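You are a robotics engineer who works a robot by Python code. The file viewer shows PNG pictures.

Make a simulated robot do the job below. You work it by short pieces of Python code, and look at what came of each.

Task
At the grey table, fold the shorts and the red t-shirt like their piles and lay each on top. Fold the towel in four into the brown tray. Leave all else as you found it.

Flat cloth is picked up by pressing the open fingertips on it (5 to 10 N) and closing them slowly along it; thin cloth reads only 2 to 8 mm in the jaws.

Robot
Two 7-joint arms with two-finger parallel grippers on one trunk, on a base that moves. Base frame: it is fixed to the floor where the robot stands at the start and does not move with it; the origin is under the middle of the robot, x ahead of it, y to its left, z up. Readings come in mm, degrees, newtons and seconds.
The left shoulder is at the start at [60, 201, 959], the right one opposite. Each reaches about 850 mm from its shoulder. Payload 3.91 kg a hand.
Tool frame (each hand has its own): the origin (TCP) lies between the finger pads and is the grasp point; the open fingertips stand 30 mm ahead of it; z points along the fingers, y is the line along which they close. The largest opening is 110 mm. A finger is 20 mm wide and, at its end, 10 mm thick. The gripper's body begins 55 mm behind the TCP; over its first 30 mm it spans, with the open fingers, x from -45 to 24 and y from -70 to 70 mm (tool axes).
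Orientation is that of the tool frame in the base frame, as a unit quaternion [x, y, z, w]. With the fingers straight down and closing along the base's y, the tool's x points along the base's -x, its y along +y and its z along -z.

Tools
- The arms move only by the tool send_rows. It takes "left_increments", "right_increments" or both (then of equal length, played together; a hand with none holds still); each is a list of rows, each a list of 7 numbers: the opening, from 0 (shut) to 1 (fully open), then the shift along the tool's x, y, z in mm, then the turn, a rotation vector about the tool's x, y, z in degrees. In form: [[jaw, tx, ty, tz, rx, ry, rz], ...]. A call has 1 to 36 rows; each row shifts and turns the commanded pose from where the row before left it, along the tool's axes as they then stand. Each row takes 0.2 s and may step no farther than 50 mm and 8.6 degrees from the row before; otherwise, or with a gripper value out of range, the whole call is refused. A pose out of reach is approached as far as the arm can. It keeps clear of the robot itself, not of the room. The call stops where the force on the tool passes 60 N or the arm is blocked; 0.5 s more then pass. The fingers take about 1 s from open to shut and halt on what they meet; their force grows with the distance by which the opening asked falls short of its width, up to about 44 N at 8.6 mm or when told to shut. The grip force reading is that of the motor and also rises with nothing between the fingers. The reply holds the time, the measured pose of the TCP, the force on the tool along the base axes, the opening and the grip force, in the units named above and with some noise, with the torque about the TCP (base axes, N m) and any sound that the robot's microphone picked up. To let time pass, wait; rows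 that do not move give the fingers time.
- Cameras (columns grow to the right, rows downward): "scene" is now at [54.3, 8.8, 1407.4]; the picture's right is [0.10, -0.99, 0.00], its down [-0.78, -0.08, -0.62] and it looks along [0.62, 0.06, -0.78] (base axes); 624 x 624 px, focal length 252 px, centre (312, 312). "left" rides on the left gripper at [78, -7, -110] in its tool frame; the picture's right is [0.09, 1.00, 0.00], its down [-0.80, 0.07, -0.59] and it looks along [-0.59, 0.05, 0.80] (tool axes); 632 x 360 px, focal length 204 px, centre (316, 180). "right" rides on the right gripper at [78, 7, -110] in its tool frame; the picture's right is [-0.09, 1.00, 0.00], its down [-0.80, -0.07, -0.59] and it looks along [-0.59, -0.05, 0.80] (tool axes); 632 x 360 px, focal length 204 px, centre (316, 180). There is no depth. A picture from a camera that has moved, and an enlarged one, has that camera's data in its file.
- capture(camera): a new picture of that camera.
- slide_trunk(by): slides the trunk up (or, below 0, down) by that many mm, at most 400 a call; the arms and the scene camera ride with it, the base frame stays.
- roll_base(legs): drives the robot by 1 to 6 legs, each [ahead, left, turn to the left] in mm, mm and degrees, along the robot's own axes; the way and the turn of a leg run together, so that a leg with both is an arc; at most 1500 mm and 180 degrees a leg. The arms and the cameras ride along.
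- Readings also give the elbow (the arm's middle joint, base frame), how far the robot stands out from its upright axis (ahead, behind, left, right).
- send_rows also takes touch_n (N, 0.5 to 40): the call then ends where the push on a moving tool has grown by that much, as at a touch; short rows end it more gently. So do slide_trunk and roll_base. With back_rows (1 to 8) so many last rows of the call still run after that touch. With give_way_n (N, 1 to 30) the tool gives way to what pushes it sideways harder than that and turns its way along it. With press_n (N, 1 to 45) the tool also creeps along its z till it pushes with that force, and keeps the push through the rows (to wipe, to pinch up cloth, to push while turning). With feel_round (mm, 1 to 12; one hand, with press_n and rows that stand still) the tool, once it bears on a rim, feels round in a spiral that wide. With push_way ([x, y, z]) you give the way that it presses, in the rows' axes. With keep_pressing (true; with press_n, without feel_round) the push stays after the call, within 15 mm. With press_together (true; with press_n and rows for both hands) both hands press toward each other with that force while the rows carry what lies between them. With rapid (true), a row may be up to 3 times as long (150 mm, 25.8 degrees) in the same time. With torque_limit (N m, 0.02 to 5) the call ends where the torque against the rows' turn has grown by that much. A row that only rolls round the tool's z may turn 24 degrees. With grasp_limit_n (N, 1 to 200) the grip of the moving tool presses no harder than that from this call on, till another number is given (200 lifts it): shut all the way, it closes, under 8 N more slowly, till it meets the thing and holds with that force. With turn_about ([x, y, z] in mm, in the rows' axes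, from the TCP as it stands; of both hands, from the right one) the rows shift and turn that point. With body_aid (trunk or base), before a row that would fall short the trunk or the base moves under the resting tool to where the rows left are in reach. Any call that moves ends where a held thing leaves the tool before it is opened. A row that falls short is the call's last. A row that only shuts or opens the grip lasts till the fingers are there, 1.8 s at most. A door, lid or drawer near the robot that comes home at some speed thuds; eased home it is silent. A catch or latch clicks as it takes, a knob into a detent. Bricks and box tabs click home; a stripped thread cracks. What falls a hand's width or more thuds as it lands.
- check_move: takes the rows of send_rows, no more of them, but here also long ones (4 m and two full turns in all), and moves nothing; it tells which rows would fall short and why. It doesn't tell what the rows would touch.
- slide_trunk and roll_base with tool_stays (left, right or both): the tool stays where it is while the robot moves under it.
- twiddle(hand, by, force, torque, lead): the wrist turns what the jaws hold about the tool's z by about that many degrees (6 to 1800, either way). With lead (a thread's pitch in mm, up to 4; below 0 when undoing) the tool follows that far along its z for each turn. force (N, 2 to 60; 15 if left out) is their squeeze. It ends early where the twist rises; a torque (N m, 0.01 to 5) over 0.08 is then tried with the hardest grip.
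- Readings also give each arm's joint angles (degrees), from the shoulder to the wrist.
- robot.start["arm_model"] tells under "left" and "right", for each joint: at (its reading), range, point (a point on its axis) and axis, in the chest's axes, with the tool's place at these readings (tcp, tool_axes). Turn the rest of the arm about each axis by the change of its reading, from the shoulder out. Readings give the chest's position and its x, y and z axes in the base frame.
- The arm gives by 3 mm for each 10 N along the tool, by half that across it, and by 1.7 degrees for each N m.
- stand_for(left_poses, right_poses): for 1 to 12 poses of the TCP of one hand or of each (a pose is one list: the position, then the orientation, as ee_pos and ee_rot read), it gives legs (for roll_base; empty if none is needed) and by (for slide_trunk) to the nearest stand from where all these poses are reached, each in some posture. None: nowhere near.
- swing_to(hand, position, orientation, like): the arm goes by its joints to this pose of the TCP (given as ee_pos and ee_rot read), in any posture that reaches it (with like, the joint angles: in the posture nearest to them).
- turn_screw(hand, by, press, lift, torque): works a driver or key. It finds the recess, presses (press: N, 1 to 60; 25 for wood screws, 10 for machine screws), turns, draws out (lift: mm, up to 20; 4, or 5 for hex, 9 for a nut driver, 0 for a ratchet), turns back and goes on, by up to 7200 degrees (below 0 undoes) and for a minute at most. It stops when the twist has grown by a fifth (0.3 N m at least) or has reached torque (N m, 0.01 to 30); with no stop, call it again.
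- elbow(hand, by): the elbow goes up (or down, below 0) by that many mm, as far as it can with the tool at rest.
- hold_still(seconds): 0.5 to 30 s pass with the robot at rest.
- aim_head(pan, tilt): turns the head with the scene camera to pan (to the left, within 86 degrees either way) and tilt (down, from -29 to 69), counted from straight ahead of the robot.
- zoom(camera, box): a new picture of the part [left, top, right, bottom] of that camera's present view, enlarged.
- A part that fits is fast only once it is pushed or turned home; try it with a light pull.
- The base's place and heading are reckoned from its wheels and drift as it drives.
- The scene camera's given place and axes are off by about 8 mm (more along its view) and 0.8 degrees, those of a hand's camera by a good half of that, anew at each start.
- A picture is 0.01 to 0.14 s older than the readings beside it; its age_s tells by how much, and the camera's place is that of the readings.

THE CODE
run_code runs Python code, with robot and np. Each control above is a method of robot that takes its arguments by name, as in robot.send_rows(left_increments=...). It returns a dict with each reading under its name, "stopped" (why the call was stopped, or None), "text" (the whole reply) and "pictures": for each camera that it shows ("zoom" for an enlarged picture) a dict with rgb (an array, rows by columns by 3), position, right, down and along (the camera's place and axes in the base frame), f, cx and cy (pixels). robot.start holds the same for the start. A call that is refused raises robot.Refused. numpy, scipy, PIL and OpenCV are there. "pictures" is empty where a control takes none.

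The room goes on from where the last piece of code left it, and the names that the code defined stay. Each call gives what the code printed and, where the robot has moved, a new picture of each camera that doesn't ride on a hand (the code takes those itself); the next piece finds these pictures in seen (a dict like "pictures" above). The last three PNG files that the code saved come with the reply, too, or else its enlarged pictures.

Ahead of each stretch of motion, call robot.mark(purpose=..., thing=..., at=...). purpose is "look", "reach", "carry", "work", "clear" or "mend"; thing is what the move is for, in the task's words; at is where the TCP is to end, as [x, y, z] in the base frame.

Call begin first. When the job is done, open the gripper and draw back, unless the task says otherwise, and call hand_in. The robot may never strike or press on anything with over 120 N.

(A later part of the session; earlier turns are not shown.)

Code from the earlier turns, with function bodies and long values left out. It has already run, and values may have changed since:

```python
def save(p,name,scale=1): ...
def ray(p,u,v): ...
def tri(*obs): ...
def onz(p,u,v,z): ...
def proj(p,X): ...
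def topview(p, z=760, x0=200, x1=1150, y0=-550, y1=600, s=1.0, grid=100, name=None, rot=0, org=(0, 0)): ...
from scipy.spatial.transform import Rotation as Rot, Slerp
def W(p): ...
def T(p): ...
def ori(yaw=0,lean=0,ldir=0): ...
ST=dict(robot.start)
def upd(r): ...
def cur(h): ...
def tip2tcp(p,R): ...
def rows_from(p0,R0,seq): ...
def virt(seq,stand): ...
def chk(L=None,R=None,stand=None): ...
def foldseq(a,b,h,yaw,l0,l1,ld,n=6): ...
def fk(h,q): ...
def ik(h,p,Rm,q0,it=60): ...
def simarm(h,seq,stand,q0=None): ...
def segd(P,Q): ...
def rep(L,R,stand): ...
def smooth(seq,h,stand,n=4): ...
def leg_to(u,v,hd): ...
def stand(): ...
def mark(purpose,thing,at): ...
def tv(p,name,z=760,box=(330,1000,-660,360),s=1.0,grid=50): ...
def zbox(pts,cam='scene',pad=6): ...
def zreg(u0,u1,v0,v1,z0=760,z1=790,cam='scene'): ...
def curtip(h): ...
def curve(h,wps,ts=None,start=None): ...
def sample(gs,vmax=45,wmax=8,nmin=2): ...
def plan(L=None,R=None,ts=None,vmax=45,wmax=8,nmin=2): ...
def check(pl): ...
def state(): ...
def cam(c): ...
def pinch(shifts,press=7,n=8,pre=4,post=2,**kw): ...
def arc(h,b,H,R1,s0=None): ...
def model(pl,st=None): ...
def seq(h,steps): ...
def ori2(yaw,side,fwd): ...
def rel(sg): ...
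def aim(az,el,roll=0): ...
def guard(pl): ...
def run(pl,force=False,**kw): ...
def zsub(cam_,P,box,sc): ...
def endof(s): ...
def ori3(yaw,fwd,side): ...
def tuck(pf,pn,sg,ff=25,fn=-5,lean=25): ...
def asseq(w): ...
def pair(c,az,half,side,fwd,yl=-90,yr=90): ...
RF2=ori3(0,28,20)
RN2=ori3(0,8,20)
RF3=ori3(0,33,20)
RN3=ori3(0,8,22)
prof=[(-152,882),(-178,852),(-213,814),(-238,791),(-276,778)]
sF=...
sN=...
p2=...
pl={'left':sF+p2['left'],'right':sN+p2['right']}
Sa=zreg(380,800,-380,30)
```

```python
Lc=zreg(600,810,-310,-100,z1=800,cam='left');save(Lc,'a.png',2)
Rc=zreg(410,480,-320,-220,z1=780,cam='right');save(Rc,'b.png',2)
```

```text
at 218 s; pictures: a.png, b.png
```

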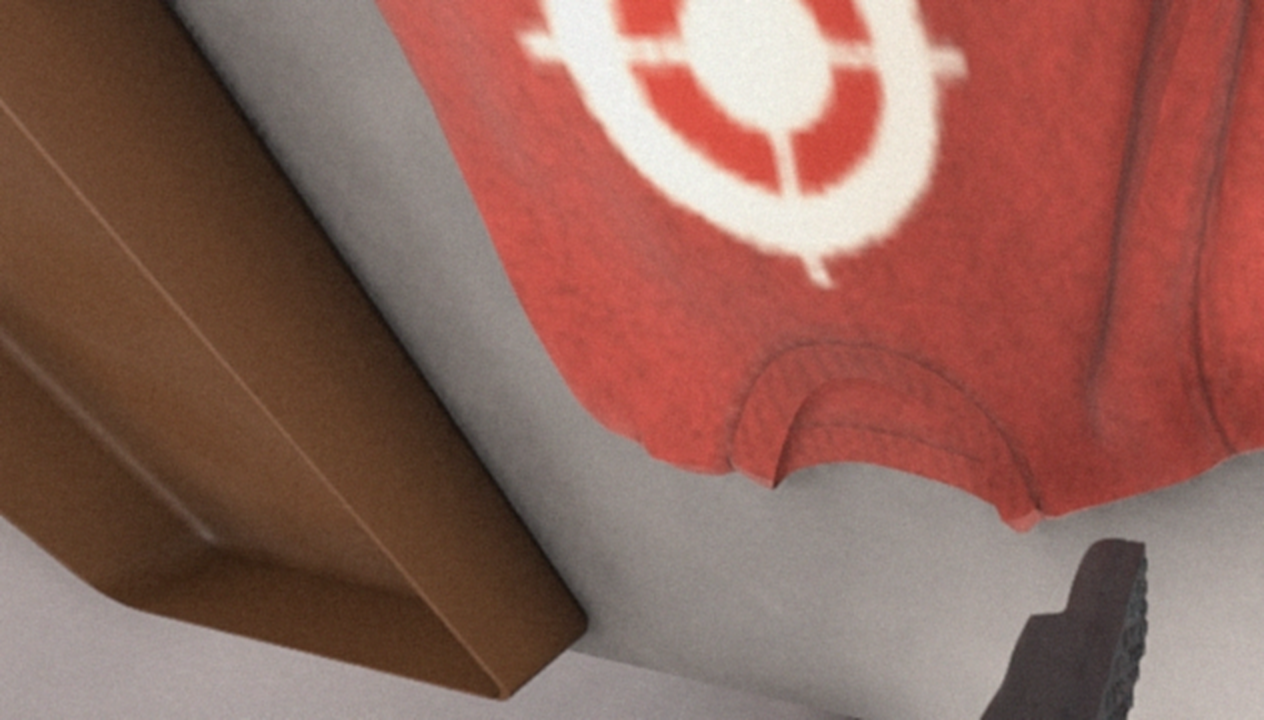

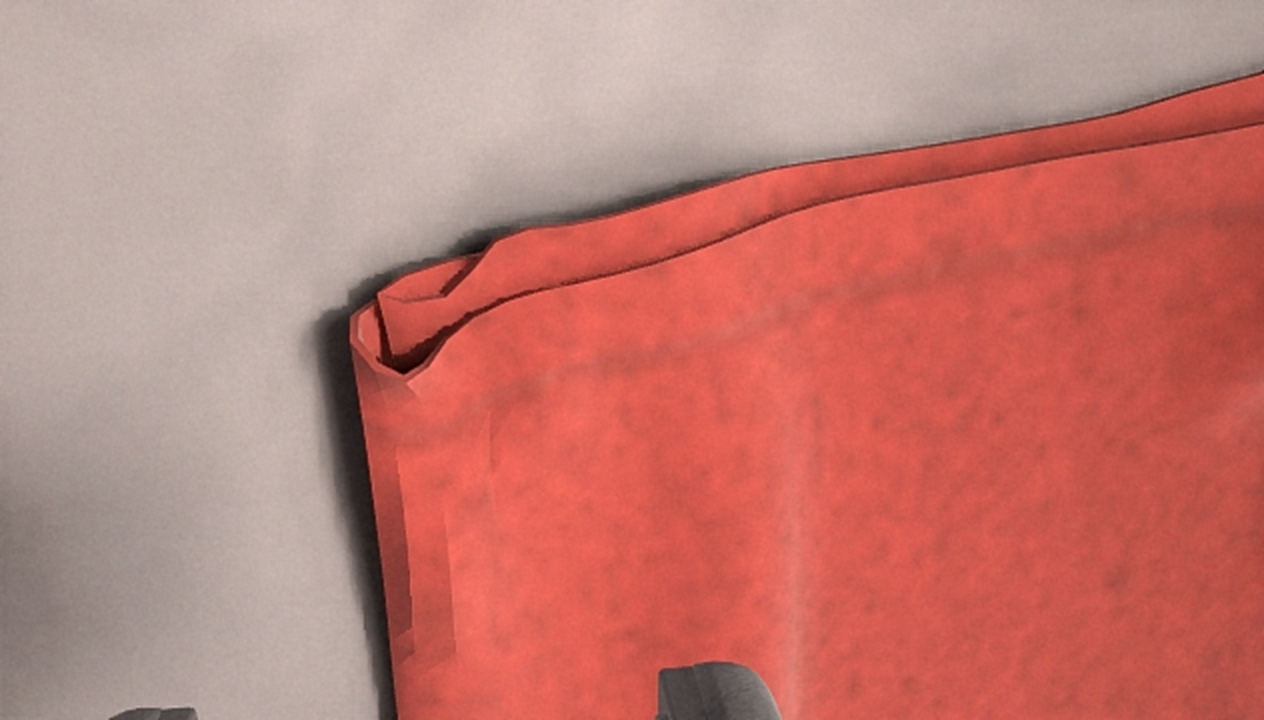

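```python
for n,a,b in [('tick right',(522,38),(603,285)),('tick left',(965,68),(445,301)),('tick top',(827,286),(521,235)),('centre',(755,50),(524,299)),('neck R',(732,470),(603,163)),('neck L',(1040,516),(441,160)),('armhole L',(1232,453),(346,192))]:
    x,e=tri((Lc,a[0]/2,a[1]/2),(Sa,b[0]/1.5,b[1]/1.5));print(n,T(x),e)
```

```text
tick right [ 674.9 -250.5  789.8] [0.8, 0.8]
tick left [ 670.8 -156.7  768.8] [0.0, 0.0]
tick top [ 721.9 -202.5  776.8] [0.2, 0.2]
centre [ 673.  -205.   773.9] [0.1, 0.1]
neck R [ 787.  -256.2  780.4] [0.1, 0.1]
neck L [ 779.5 -148.8  780.1] [0.6, 0.6]
armhole L [743.  -88.3 782.5] [0.5, 0.5]
at 218 s; pictures: none, as the robot has not moved
```

```python
RF=ori3(0,10,0);RN=ori3(0,4,0)
pl=plan(L=[((738,-110,820),RF,46),((740,-118,790),RF,46),((740,-118,776),RF,46)],R=[((443,-170,825),ori3(0,4,3),44),((440,-143,790),RN,44),((440,-142,775),RN,44)],ts=[.65,.9,1],vmax=30)
print(len(pl['left']),check(pl));model(pl)
mark('reach','the red t-shirt',(735,-118,793))
run(pl,quiet=True)
r=run(plan(L=[((740,-118,758.5),RF,46)],R=[((440,-142,757.5),RN,44)],vmax=5),touch_n=4)
mark('work','the red t-shirt',(735,-118,793))
r=pinch({'left':(0,0,0),'right':(0,0,0)},press=7,n=7,pre=3,post=3)
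assert ST['left_width']>1.5 and ST['right_width']>1.5
RF2=ori3(0,14,-16);RN2=ori3(0,4,-16)
pl=plan(L=[((741,-130,825),ori3(0,11,-5),0),((742,-212,905),RF2,0)],R=[((439,-154,823),ori3(0,4,-5),0),((437,-236,901),RN2,0)],ts=[.35,1],vmax=22)
print(len(pl['left']),check(pl));model(pl)
mark('work','the red t-shirt',(735,-204,933))
run(pl)
save(cam('left'),'a.png',1.5);save(cam('right'),'b.png',1.5);save(zreg(400,800,-330,-100,z1=900),'c.png',1.5)
```

```text
9 every row is in reach
left ikerr 0 min elbow v -21 min wrist v -118 q end [-28.   62.  -17.8  64.7  -8.1  51.8  23.2]
right ikerr 0 min elbow v -450 min wrist v -352 q end [-47.9  38.3  -8.7 120.8 -22.8  33.5  60. ]
["left joints allow a turn about the tool's z of: [220.0, -170.0]", "right joints allow a turn about the tool's z of: [180.0, -270.0]", 'stops so far: 1']
STOPPED stopped in row 5 (right hand): the force on the tool changed by as much as was asked; the commanded pose now lies on the row's line, as far along as the tool got
["left joints allow a turn about the tool's z of: [220.0, -170.0]", "right joints allow a turn about the tool's z of: [180.0, -270.0]", 'stops so far: 1', "stopped in row 5 (right hand): the force on the tool changed by as much as was asked; the commanded pose now lies on the row's line, as far along as the tool got"]
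left tip [ 739.7 -118.7  764.9] dir [0.17, -0.0, -0.99] w 43.8 gf 0.4 F [ 0.4 -0.1  1.6] elbow [ 447.   -20.8 1157. ] q [-28.2, 62.3, -17.8, 66.2, -8.4, 50.0, 23.9]
right tip [ 440.  -141.4  763.6] dir [0.07, -0.0, -1.0] w 44.1 gf 0.0 F [ 0.9 -0.7  2.4] elbow [ 321.1 -277.6 1261. ] q [-49.9, 39.9, -11.3, 121.8, -21.0, 30.6, 58.7]
t 222.7 stand [121.6, -143.6, -0.2, 1.7]
["left joints allow a turn about the tool's z of: [220.0, -170.0]", "right joints allow a turn about the tool's z of: [180.0, -270.0]", 'stops so far: 1']
left tip [ 741.3 -118.6  764.4] dir [0.18, -0.01, -0.98] w 3.5 gf 42.3 F [0.2 0.2 7.3] elbow [ 447.9  -21.1 1156. ] q [-28.0, 62.4, -17.7, 66.2, -8.4, 49.6, 23.8]
right tip [ 440.3 -141.4  763.2] dir [0.08, -0.0, -1.0] w 3.5 gf 43.9 F [ 1.  -0.5  7.3] elbow [ 320.9 -275.4 1261. ] q [-50.4, 40.1, -11.8, 121.9, -21.1, 30.2, 59.3]
t 232.5 stand [121.6, -143.6, -0.2, 1.9]
9 every row is in reach
left ikerr 0 min elbow v -17 min wrist v -149 q end [-31.2  54.3 -10.8  57.9  -1.   57.3  25.9]
right ikerr 0 min elbow v -367 min wrist v -171 q end [-55.5  19.6 -15.2 116.9 -26.6  67.9  54. ]
["left joints allow a turn about the tool's z of: [220.0, -160.0]", "right joints allow a turn about the tool's z of: [150.0, -240.0]", 'stops so far: 1']
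left tip [ 742.1 -213.   901.7] dir [0.24, -0.27, -0.93] w 3.5 gf 42.3 F [ 0.5 -0.4 -0.1] elbow [ 416.2   -8.8 1196. ] q [-31.5, 54.0, -10.7, 58.9, -1.4, 56.8, 26.2]
right tip [ 438.6 -236.4  899.3] dir [0.07, -0.28, -0.96] w 3.2 gf 42.9 F [ 1.   0.1 -0.3] elbow [ 244.1 -367.8 1292. ] q [-55.4, 19.2, -14.9, 117.5, -26.8, 67.9, 53.9]
t 234.8 stand [121.6, -143.6, -0.2, 1.8]
at 236 s; pictures: scene, a.png, b.png, c.png
```

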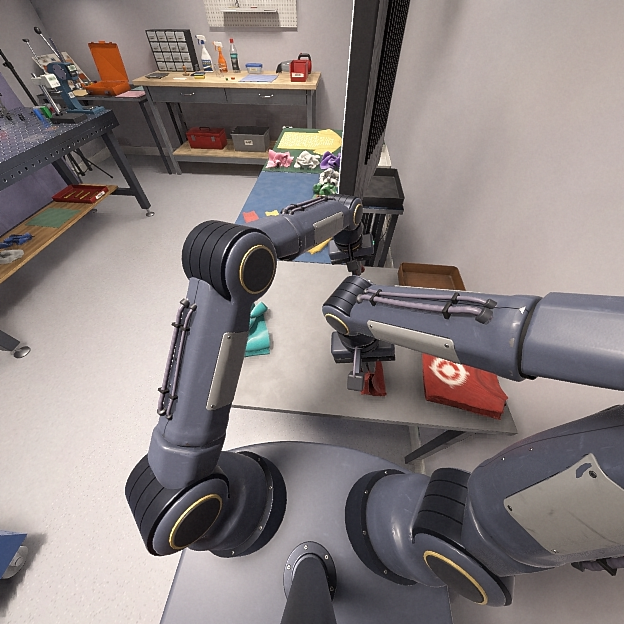

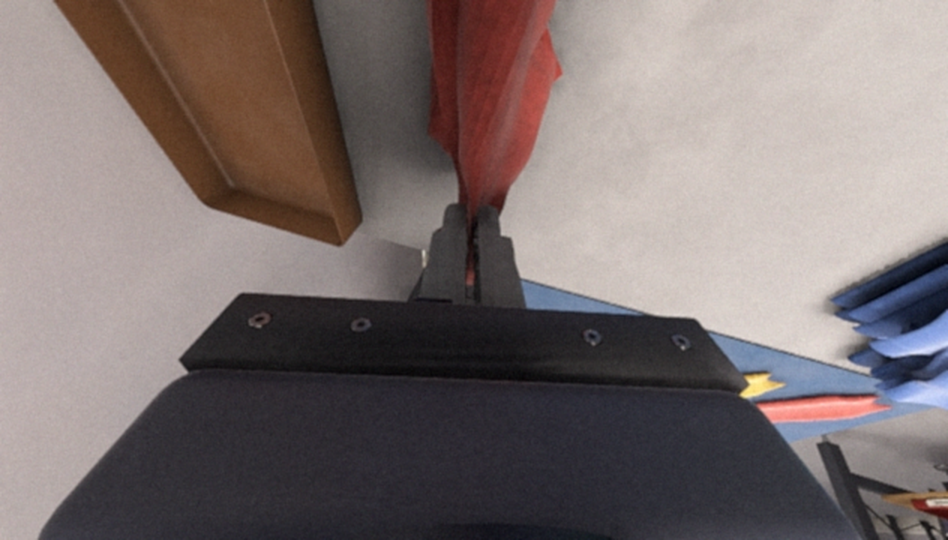

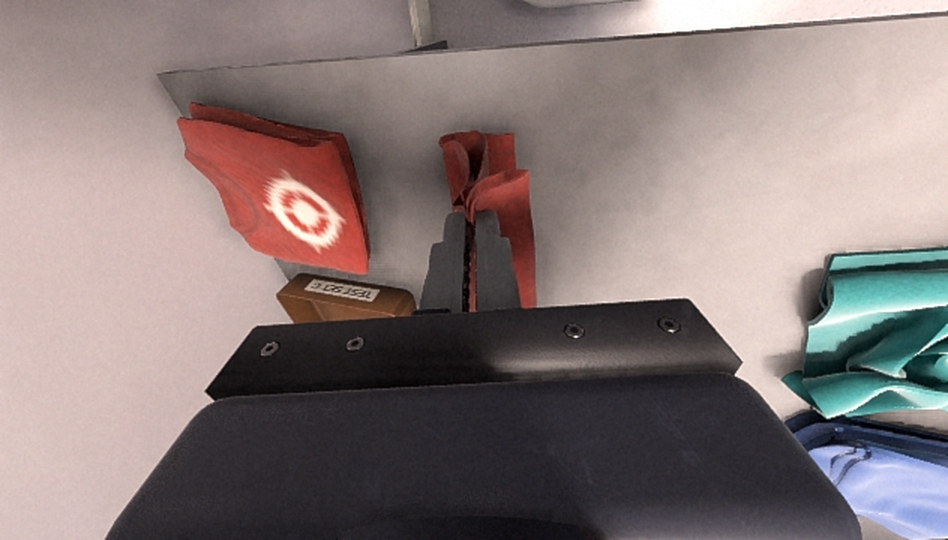

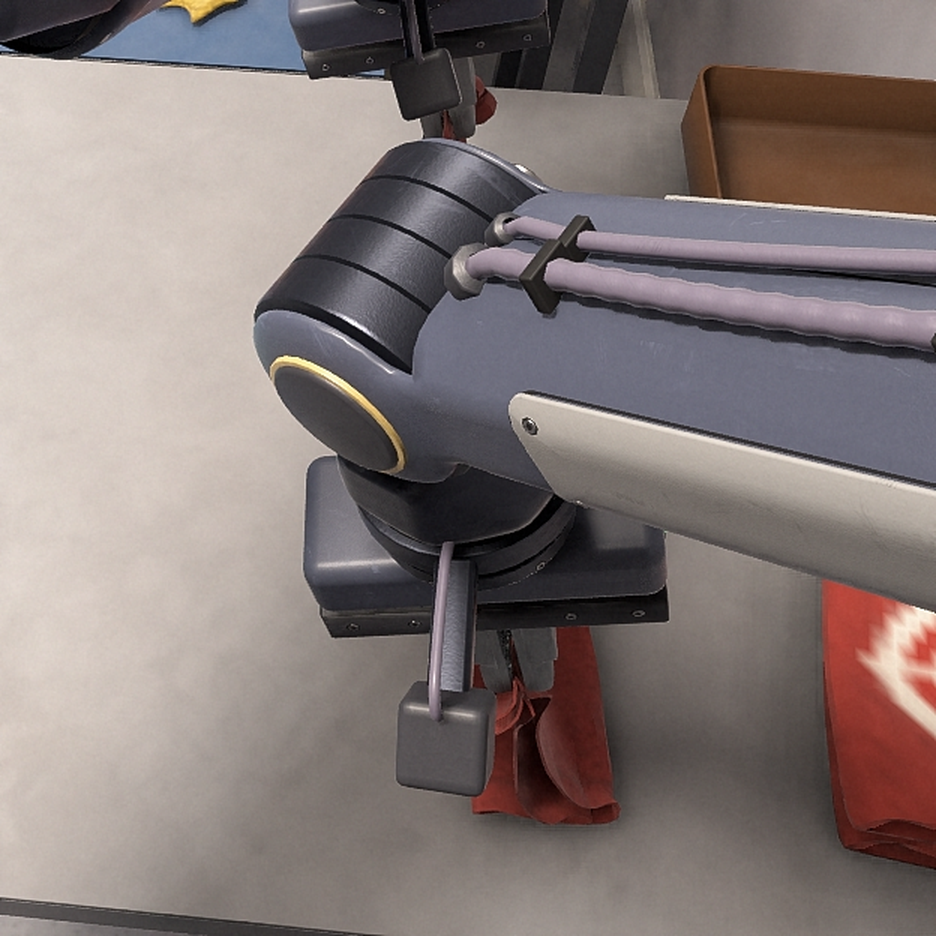

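```python
Rc=robot.zoom(camera='right',box=[270,70,380,190])['pictures']['zoom'];save(Rc,'a.png',2)
Sc=zbox([(415,-300,760),(415,-190,760),(440,-180,910),(440,-280,910)]);save(Sc,'b.png',1.5)
Lc=robot.zoom(camera='left',box=[250,0,420,150])['pictures']['zoom'];save(Lc,'c.png',2)
```

```text
at 236 s; pictures: a.png, b.png, c.png
```

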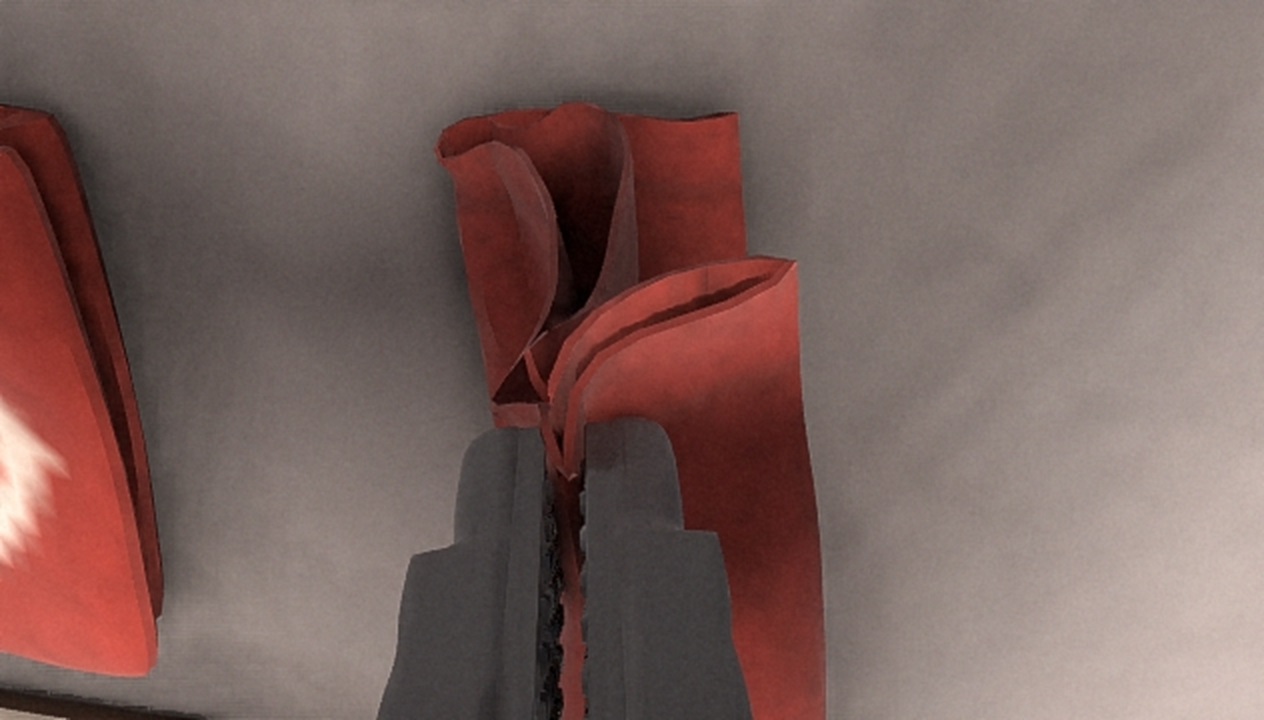

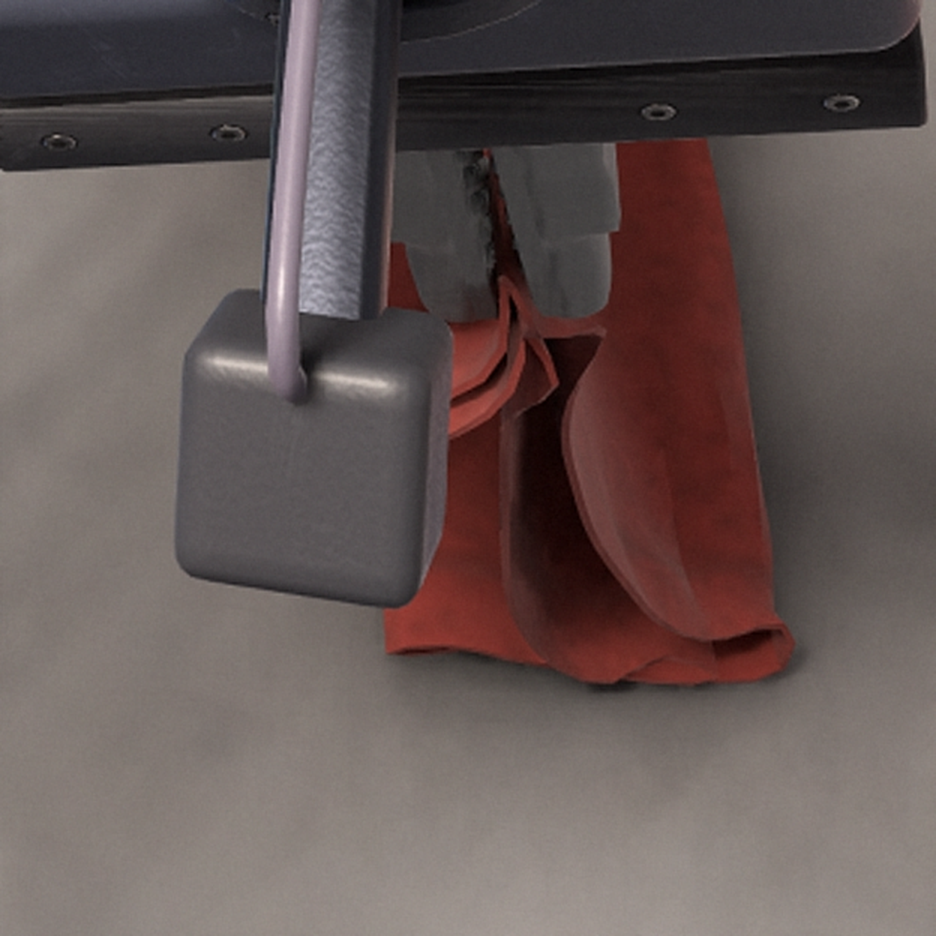

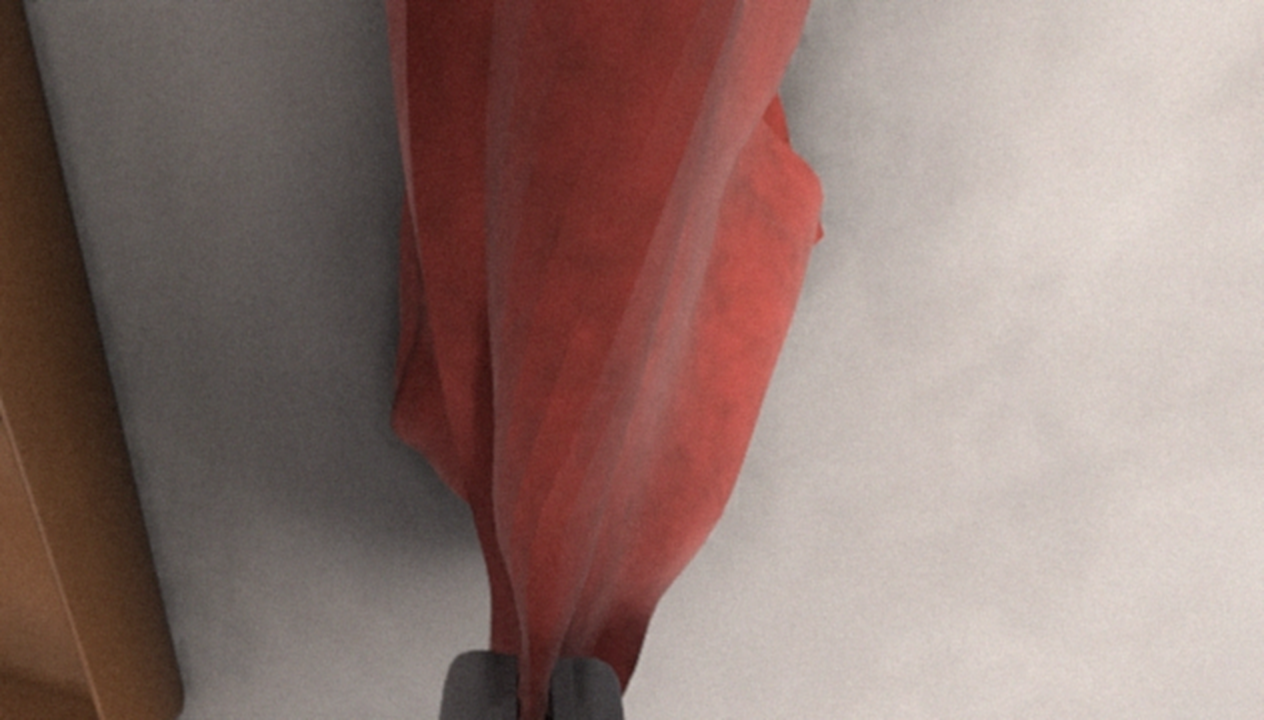

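```python
for n,a,b in [('crease',(437,150),(795,650)),('flap1 end',(737,113),(386,652))]:
    x,e=tri((Rc,a[0]/2,a[1]/2),(Sc,b[0]/1.5,b[1]/1.5));print(n,T(x),e)
print('far crease',T(onz(Lc,392/2,420/2,778)),'sleeve tip',[T(onz(Lc,822/2,238/2,z)) for z in(765,790)])
RF3=ori3(0,14,-30);RN3=ori3(0,0,-36)
prof=[(-222,878,.4),(-205,838,.8),(-190,800,1),(-172,787,1),(-132,779,1)]
slF=Slerp([0,1],Rot.concatenate([RF2,RF3]));slN=Slerp([0,1],Rot.concatenate([RN2,RN3]))
pl=plan(L=[((742,v+24,z+4),slF(k),0) for v,z,k in prof],R=[((437,v,z),slN(k),0) for v,z,k in prof],vmax=17)
print(len(pl['left']),check(pl));o=model(pl);print([round(segd(x[2],y[2])) for x,y in zip(o['left'],o['right'])])
```

```text
crease [ 433.6 -302.7  774.7] [0.9, 0.9]
flap1 end [ 426.1 -236.8  775.8] [1.3, 1.3]
far crease [ 761.4 -290.2  778. ] sleeve tip [array([ 705.3, -193. ,  765. ]), array([ 698.1, -192.3,  790. ])]
12 every row is in reach
left ikerr 0 min elbow v -1 min wrist v -137 q end [-3.7 53.1  3.7 77.5  9.2 34.8  0.2]
right ikerr 0 min elbow v -352 min wrist v -159 q end [-60.6  60.4 -11.   95.8 -23.2  72.9  67.7]
[149, 151, 150, 153, 157, 161, 167, 168, 164, 159, 153, 151]
at 236 s; pictures: scene
```

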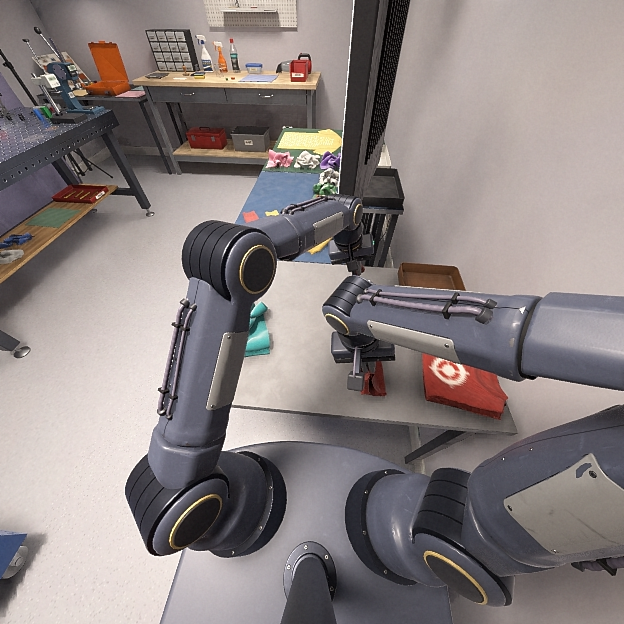

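```python
pf=[(742,-188,882,.3),(740,-165,850,.7),(738,-147,814,1),(739,-131,792,1),(742,-118,784,1)]
pn=[(437,-220,872,.4),(437,-205,835,.85),(437,-196,801,1),(437,-172,788,1),(437,-140,779,1)]
pl=plan(L=[(p[:3],slF(p[3]),0) for p in pf],R=[(p[:3],slN(p[3]),0) for p in pn],ts=[.2,.42,.62,.8,1],vmax=15)
print(len(pl['left']),check(pl));o=model(pl);print([round(segd(x[2],y[2])) for x,y in zip(o['left'],o['right'])])
mark('work','the red t-shirt',(735,-103,809))
run(pl)
Lc=cam('left');save(Lc,'a.png',1.5);Rc=robot.zoom(camera='right',box=[200,60,400,200])['pictures']['zoom'];save(Rc,'b.png',2);save(zreg(400,800,-330,-100,z1=800),'c.png',1.5)
```

```text
14 every row is in reach
left ikerr 0 min elbow v -3 min wrist v -141 q end [-5.2 53.5  3.1 77.1  9.5 34.6  1. ]
right ikerr 0 min elbow v -353 min wrist v -160 q end [-60.3  59.6 -11.3  97.3 -23.6  72.   67.6]
[148, 149, 151, 154, 159, 165, 171, 177, 181, 179, 171, 164, 156, 152]
["left joints allow a turn about the tool's z of: [220.0, -200.0]", "right joints allow a turn about the tool's z of: [140.0, -270.0]", 'stops so far: 1']
left tip [ 741.3 -116.7  783.6] dir [0.24, -0.48, -0.84] w 3.5 gf 42.9 F [ 0.5 -0.4  0.3] elbow [ 451.3  103.1 1162. ] q [-5.5, 52.6, 3.0, 78.5, 9.1, 33.9, 1.7]
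right tip [ 436.8 -140.   779.1] dir [-0.0, -0.59, -0.81] w 3.2 gf 43.2 F [ 1.4 -0.1  0.1] elbow [ 324.4 -167.3 1211. ] q [-60.6, 58.9, -11.2, 98.4, -23.6, 71.5, 68.2]
t 239.6 stand [121.6, -143.6, -0.2, 1.8]
at 240 s; pictures: scene, a.png, b.png, c.png
```

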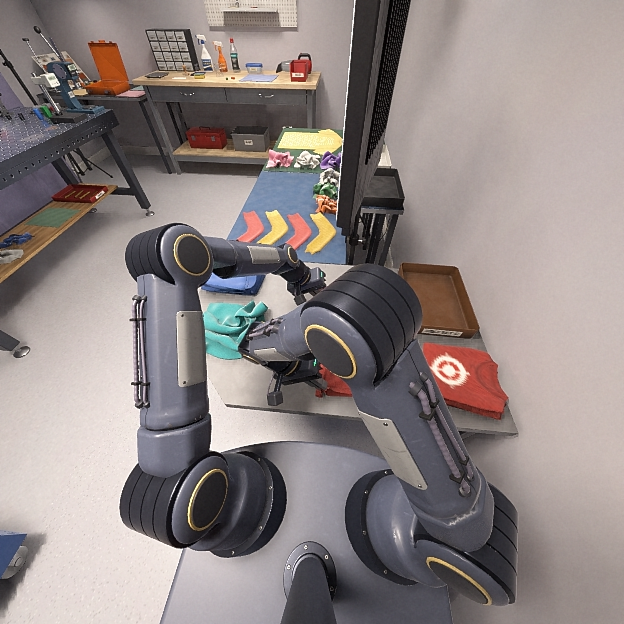

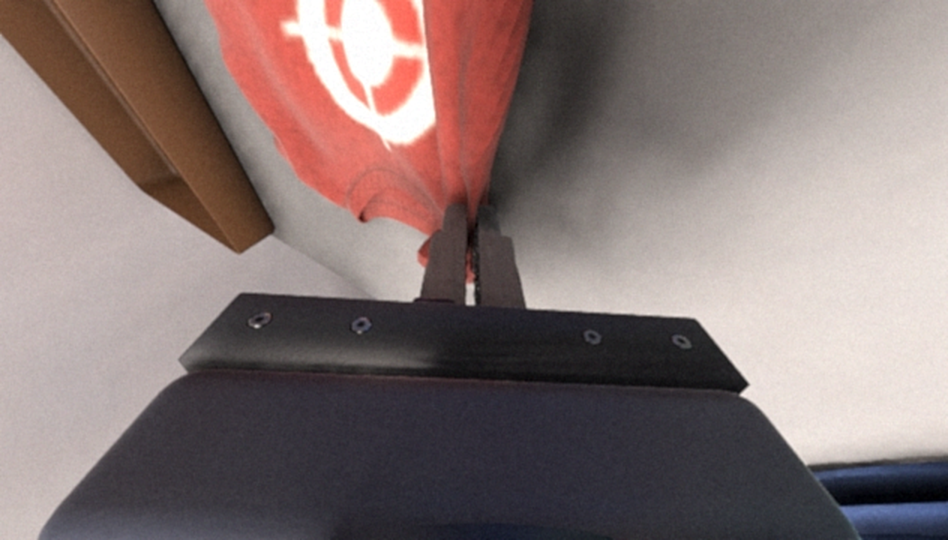

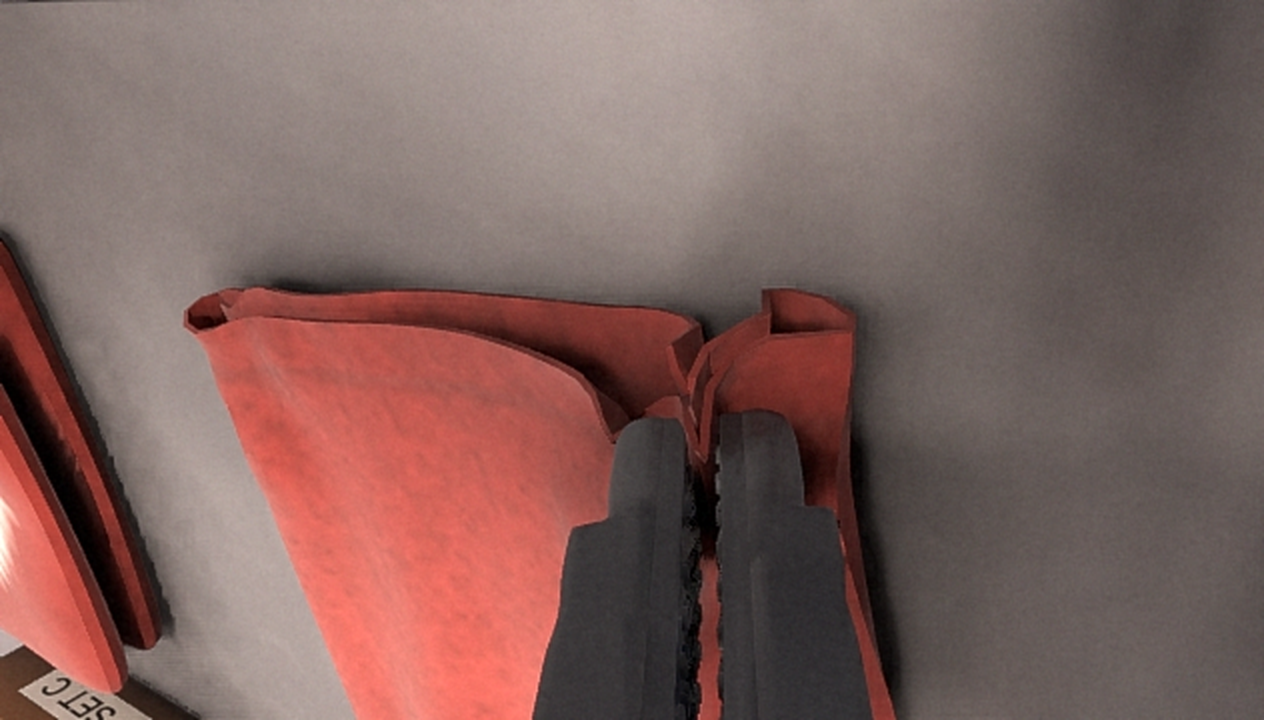

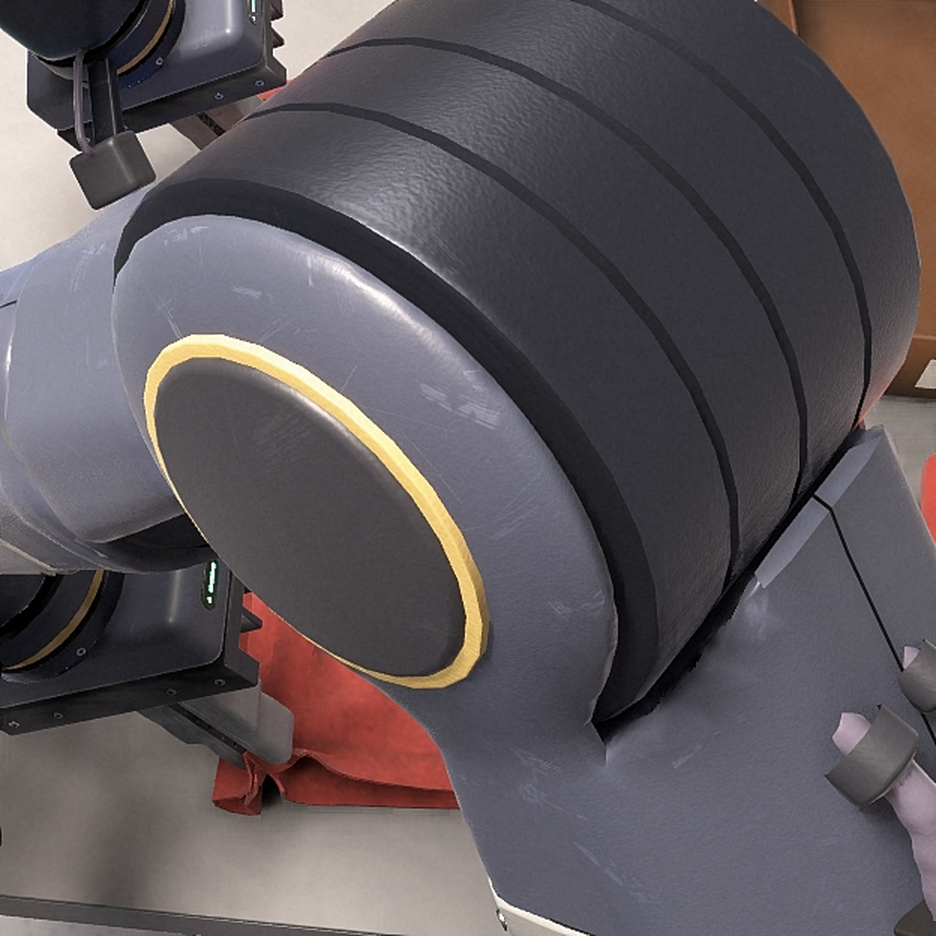

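```python
RN4=ori3(0,0,-58)
pl=plan(L=[((741,-122,789),ori3(0,14,-35),0),((740,-132,794),ori3(0,14,-42),0)],R=[((439,-160,796),ori3(0,0,-46),0),((442,-188,802),RN4,0)],ts=[.5,1],vmax=14,wmax=6)
print(len(pl['left']),check(pl));o=model(pl);print([round(segd(x[2],y[2])) for x,y in zip(o['left'],o['right'])])
mark('mend','the red t-shirt',(442,-163,818))
run(pl)
Lc=cam('left');save(Lc,'a.png',1.5);Rc=robot.zoom(camera='right',box=[200,60,420,220])['pictures']['zoom'];save(Rc,'b.png',2);save(zreg(400,560,-300,-100,z1=800),'c.png',1.5)
```

```text
5 every row is in reach
left ikerr 0 min elbow v 109 min wrist v 1 q end [ 5.1 54.7 14.7 78.5 16.2 33.2 -7.5]
right ikerr 0 min elbow v -163 min wrist v 3 q end [-62.9  67.5 -15.8  93.8 -28.1  87.5  67.4]
[152, 154, 157, 163, 165]
["left joints allow a turn about the tool's z of: [210.0, -210.0]", "right joints allow a turn about the tool's z of: [140.0, -270.0]", 'stops so far: 1']
left tip [ 740.7 -131.5  794. ] dir [0.25, -0.65, -0.72] w 3.5 gf 42.5 F [ 1.1 -0.3  0.2] elbow [ 456.1  148.5 1139. ] q [5.0, 53.9, 14.9, 79.8, 16.3, 32.1, -7.5]
right tip [ 441.9 -188.5  802.4] dir [0.0, -0.85, -0.53] w 3.2 gf 43.0 F [ 1.1 -0.1  0.4] elbow [ 321.8 -129.8 1182. ] q [-63.4, 66.6, -15.8, 95.2, -28.1, 86.8, 67.8]
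t 241.0 stand [121.6, -143.6, -0.2, 1.8]
at 241 s; pictures: scene, a.png, b.png, c.png
```

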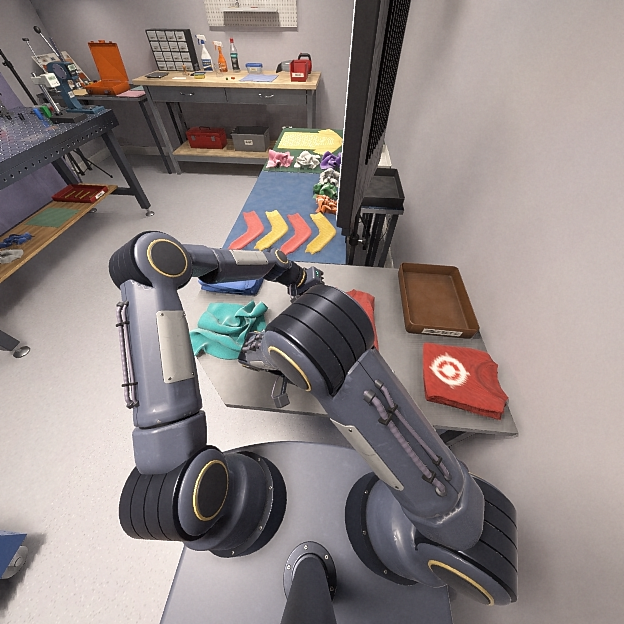

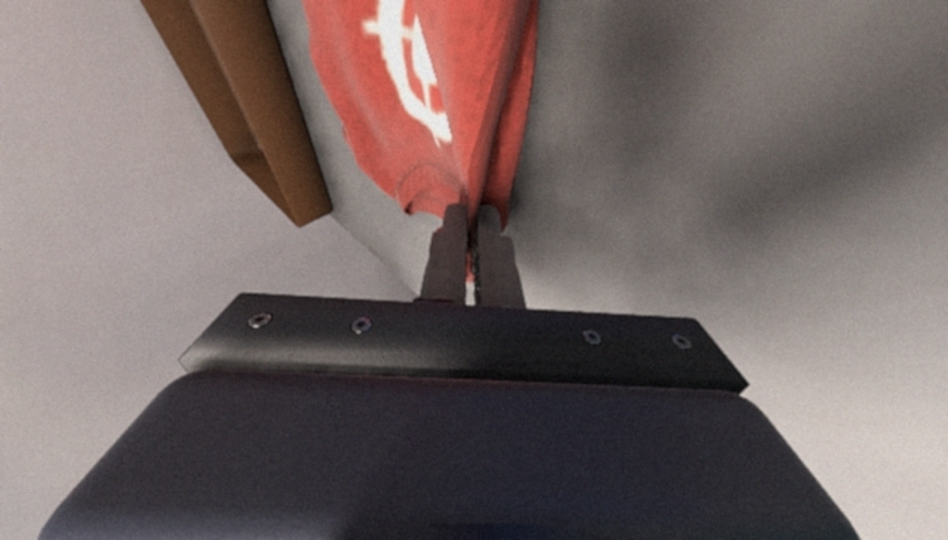

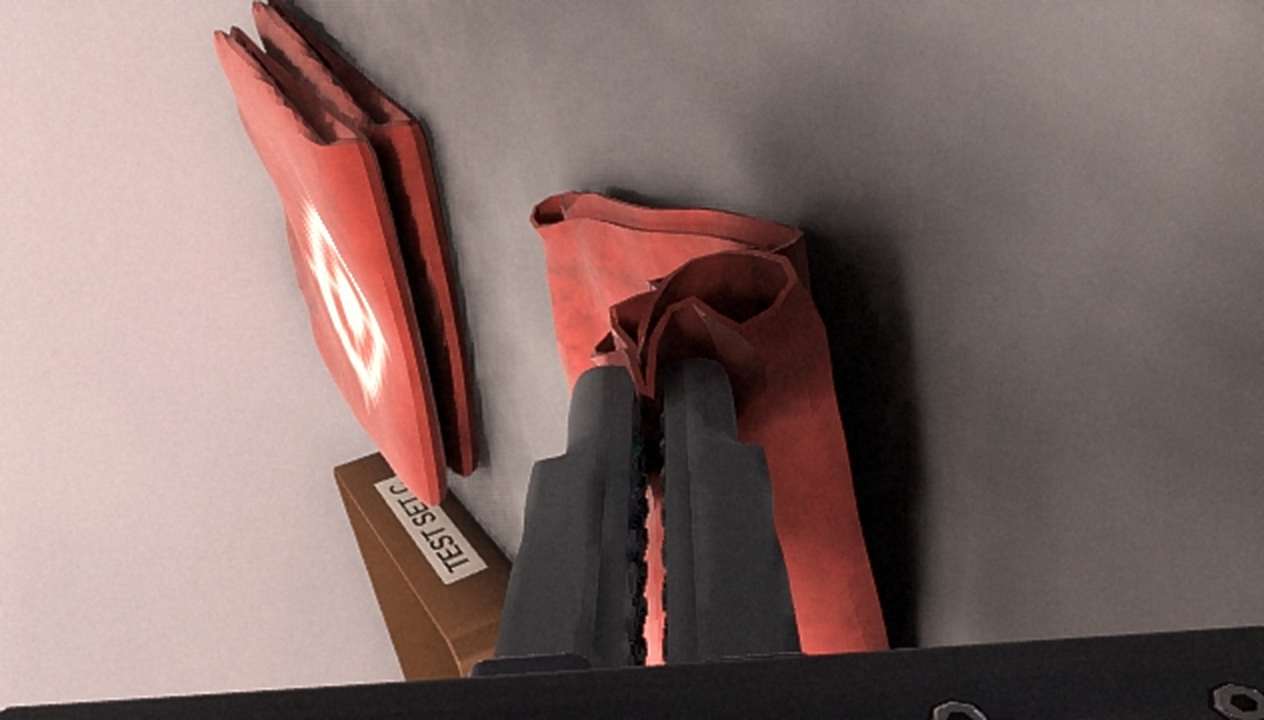

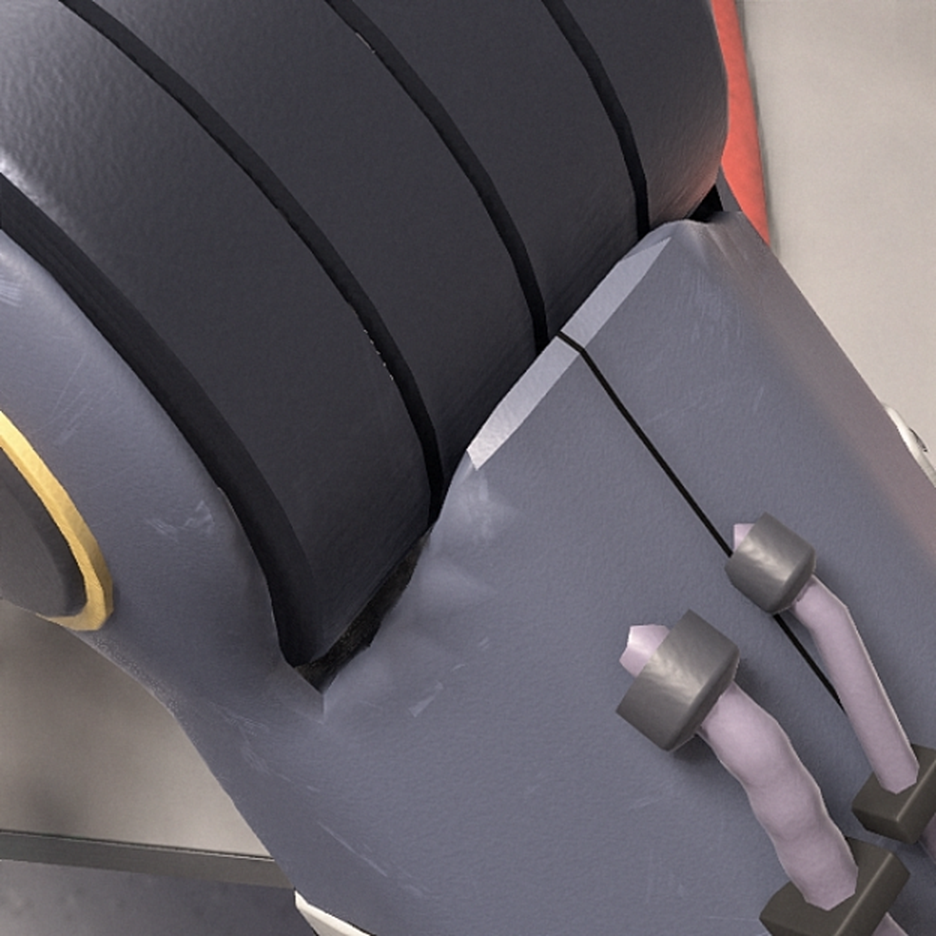

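```python
pl=plan(L=[((740,-127,790),ori3(0,14,-42),0),((741,-120,785),ori3(0,14,-42),0),((742,-110,782),ori3(0,14,-42),0)],R=[((441,-174,791),RN4,0),((439,-155,782),ori3(0,0,-56),0),((437,-130,777),ori3(0,0,-53),0)],ts=[.3,.62,1],vmax=10,wmax=6)
print(len(pl['left']),check(pl));o=model(pl);print([round(segd(x[2],y[2])) for x,y in zip(o['left'],o['right'])])
mark('mend','the red t-shirt',(437,-106,795))
run(pl)
Lc=cam('left');save(Lc,'a.png',1.5);Rc=robot.zoom(camera='right',box=[200,60,420,220])['pictures']['zoom'];save(Rc,'b.png',2)
```

```text
8 every row is in reach
left ikerr 0 min elbow v 147 min wrist v 22 q end [  8.3  55.4  15.4  78.2  16.   34.  -10.3]
right ikerr 0 min elbow v -127 min wrist v 14 q end [-63.7  72.5 -12.7  84.8 -24.2  88.3  68.5]
[164, 160, 157, 153, 150, 146, 143, 141]
["left joints allow a turn about the tool's z of: [210.0, -210.0]", "right joints allow a turn about the tool's z of: [130.0, -270.0]", 'stops so far: 1']
left tip [ 741.1 -110.3  782. ] dir [0.25, -0.65, -0.72] w 3.5 gf 43.1 F [ 0.7 -0.6  0.3] elbow [ 456.2  162.4 1132. ] q [8.2, 54.4, 15.6, 80.0, 16.2, 32.6, -10.2]
right tip [ 437.4 -129.7  776.3] dir [0.0, -0.8, -0.6] w 3.2 gf 43.4 F [ 1.1 -0.1  0.2] elbow [ 323.  -107.7 1157. ] q [-64.3, 72.1, -12.8, 85.7, -24.1, 87.9, 69.2]
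t 243.2 stand [121.6, -143.6, -0.2, 1.8]
at 243 s; pictures: scene, a.png, b.png
```

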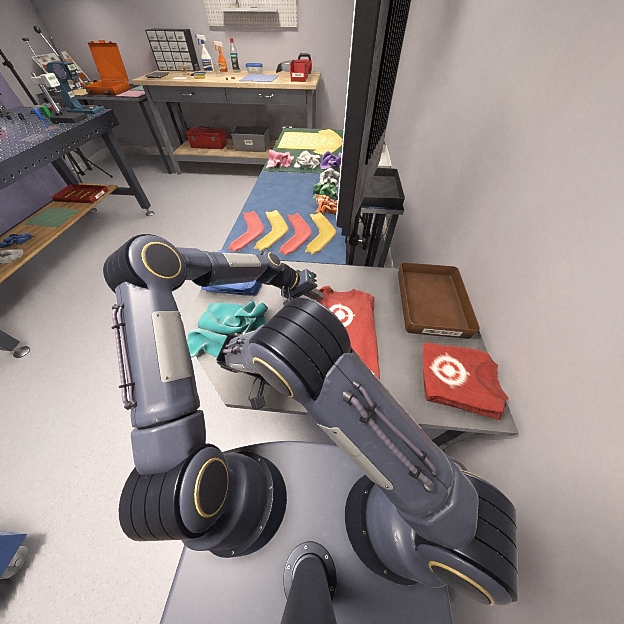

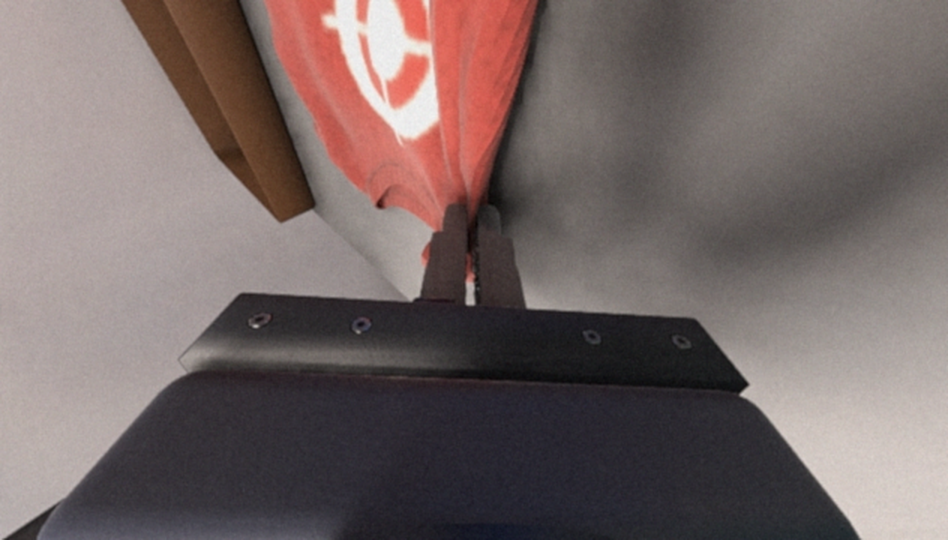

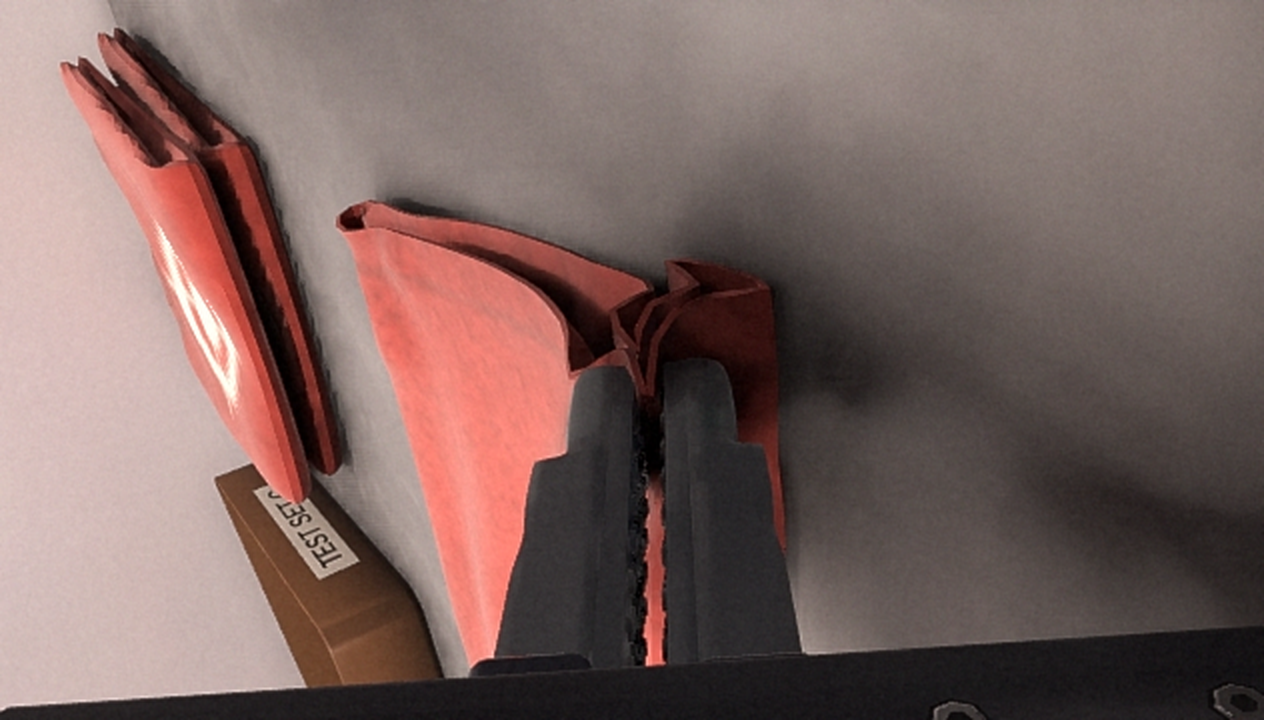

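```python
for n,uv in dict(outer=(772,290),inner=(668,260),back=(652,290),edge_far=(786,548),crease=(338,220)).items(): print(n,[T(onz(Rc,uv[0]/2,uv[1]/2,z)) for z in(761,768)])
print(curtip('right')[0])
Rc2=robot.zoom(camera='right',box=[270,100,360,170])['pictures']['zoom'];save(Rc2,'a.png',2)
Sa=zreg(560,800,-320,-80,z1=800);save(Sa,'b.png',1.5)
```

```text
outer [array([ 413.9, -117.3,  761. ]), array([ 409.7, -109.5,  768. ])]
inner [array([ 415.4, -144.5,  761. ]), array([ 411.1, -134.6,  768. ])]
back [array([ 422.4, -150.5,  761. ]), array([ 417.6, -140.2,  768. ])]
edge_far [array([ 463.3, -115. ,  761. ]), array([ 455.4, -107.4,  768. ])]
crease [array([ 444.6, -331.5,  761. ]), array([ 438.1, -307.6,  768. ])]
[ 437.4 -129.7  776.3]
at 243 s; pictures: a.png, b.png
```

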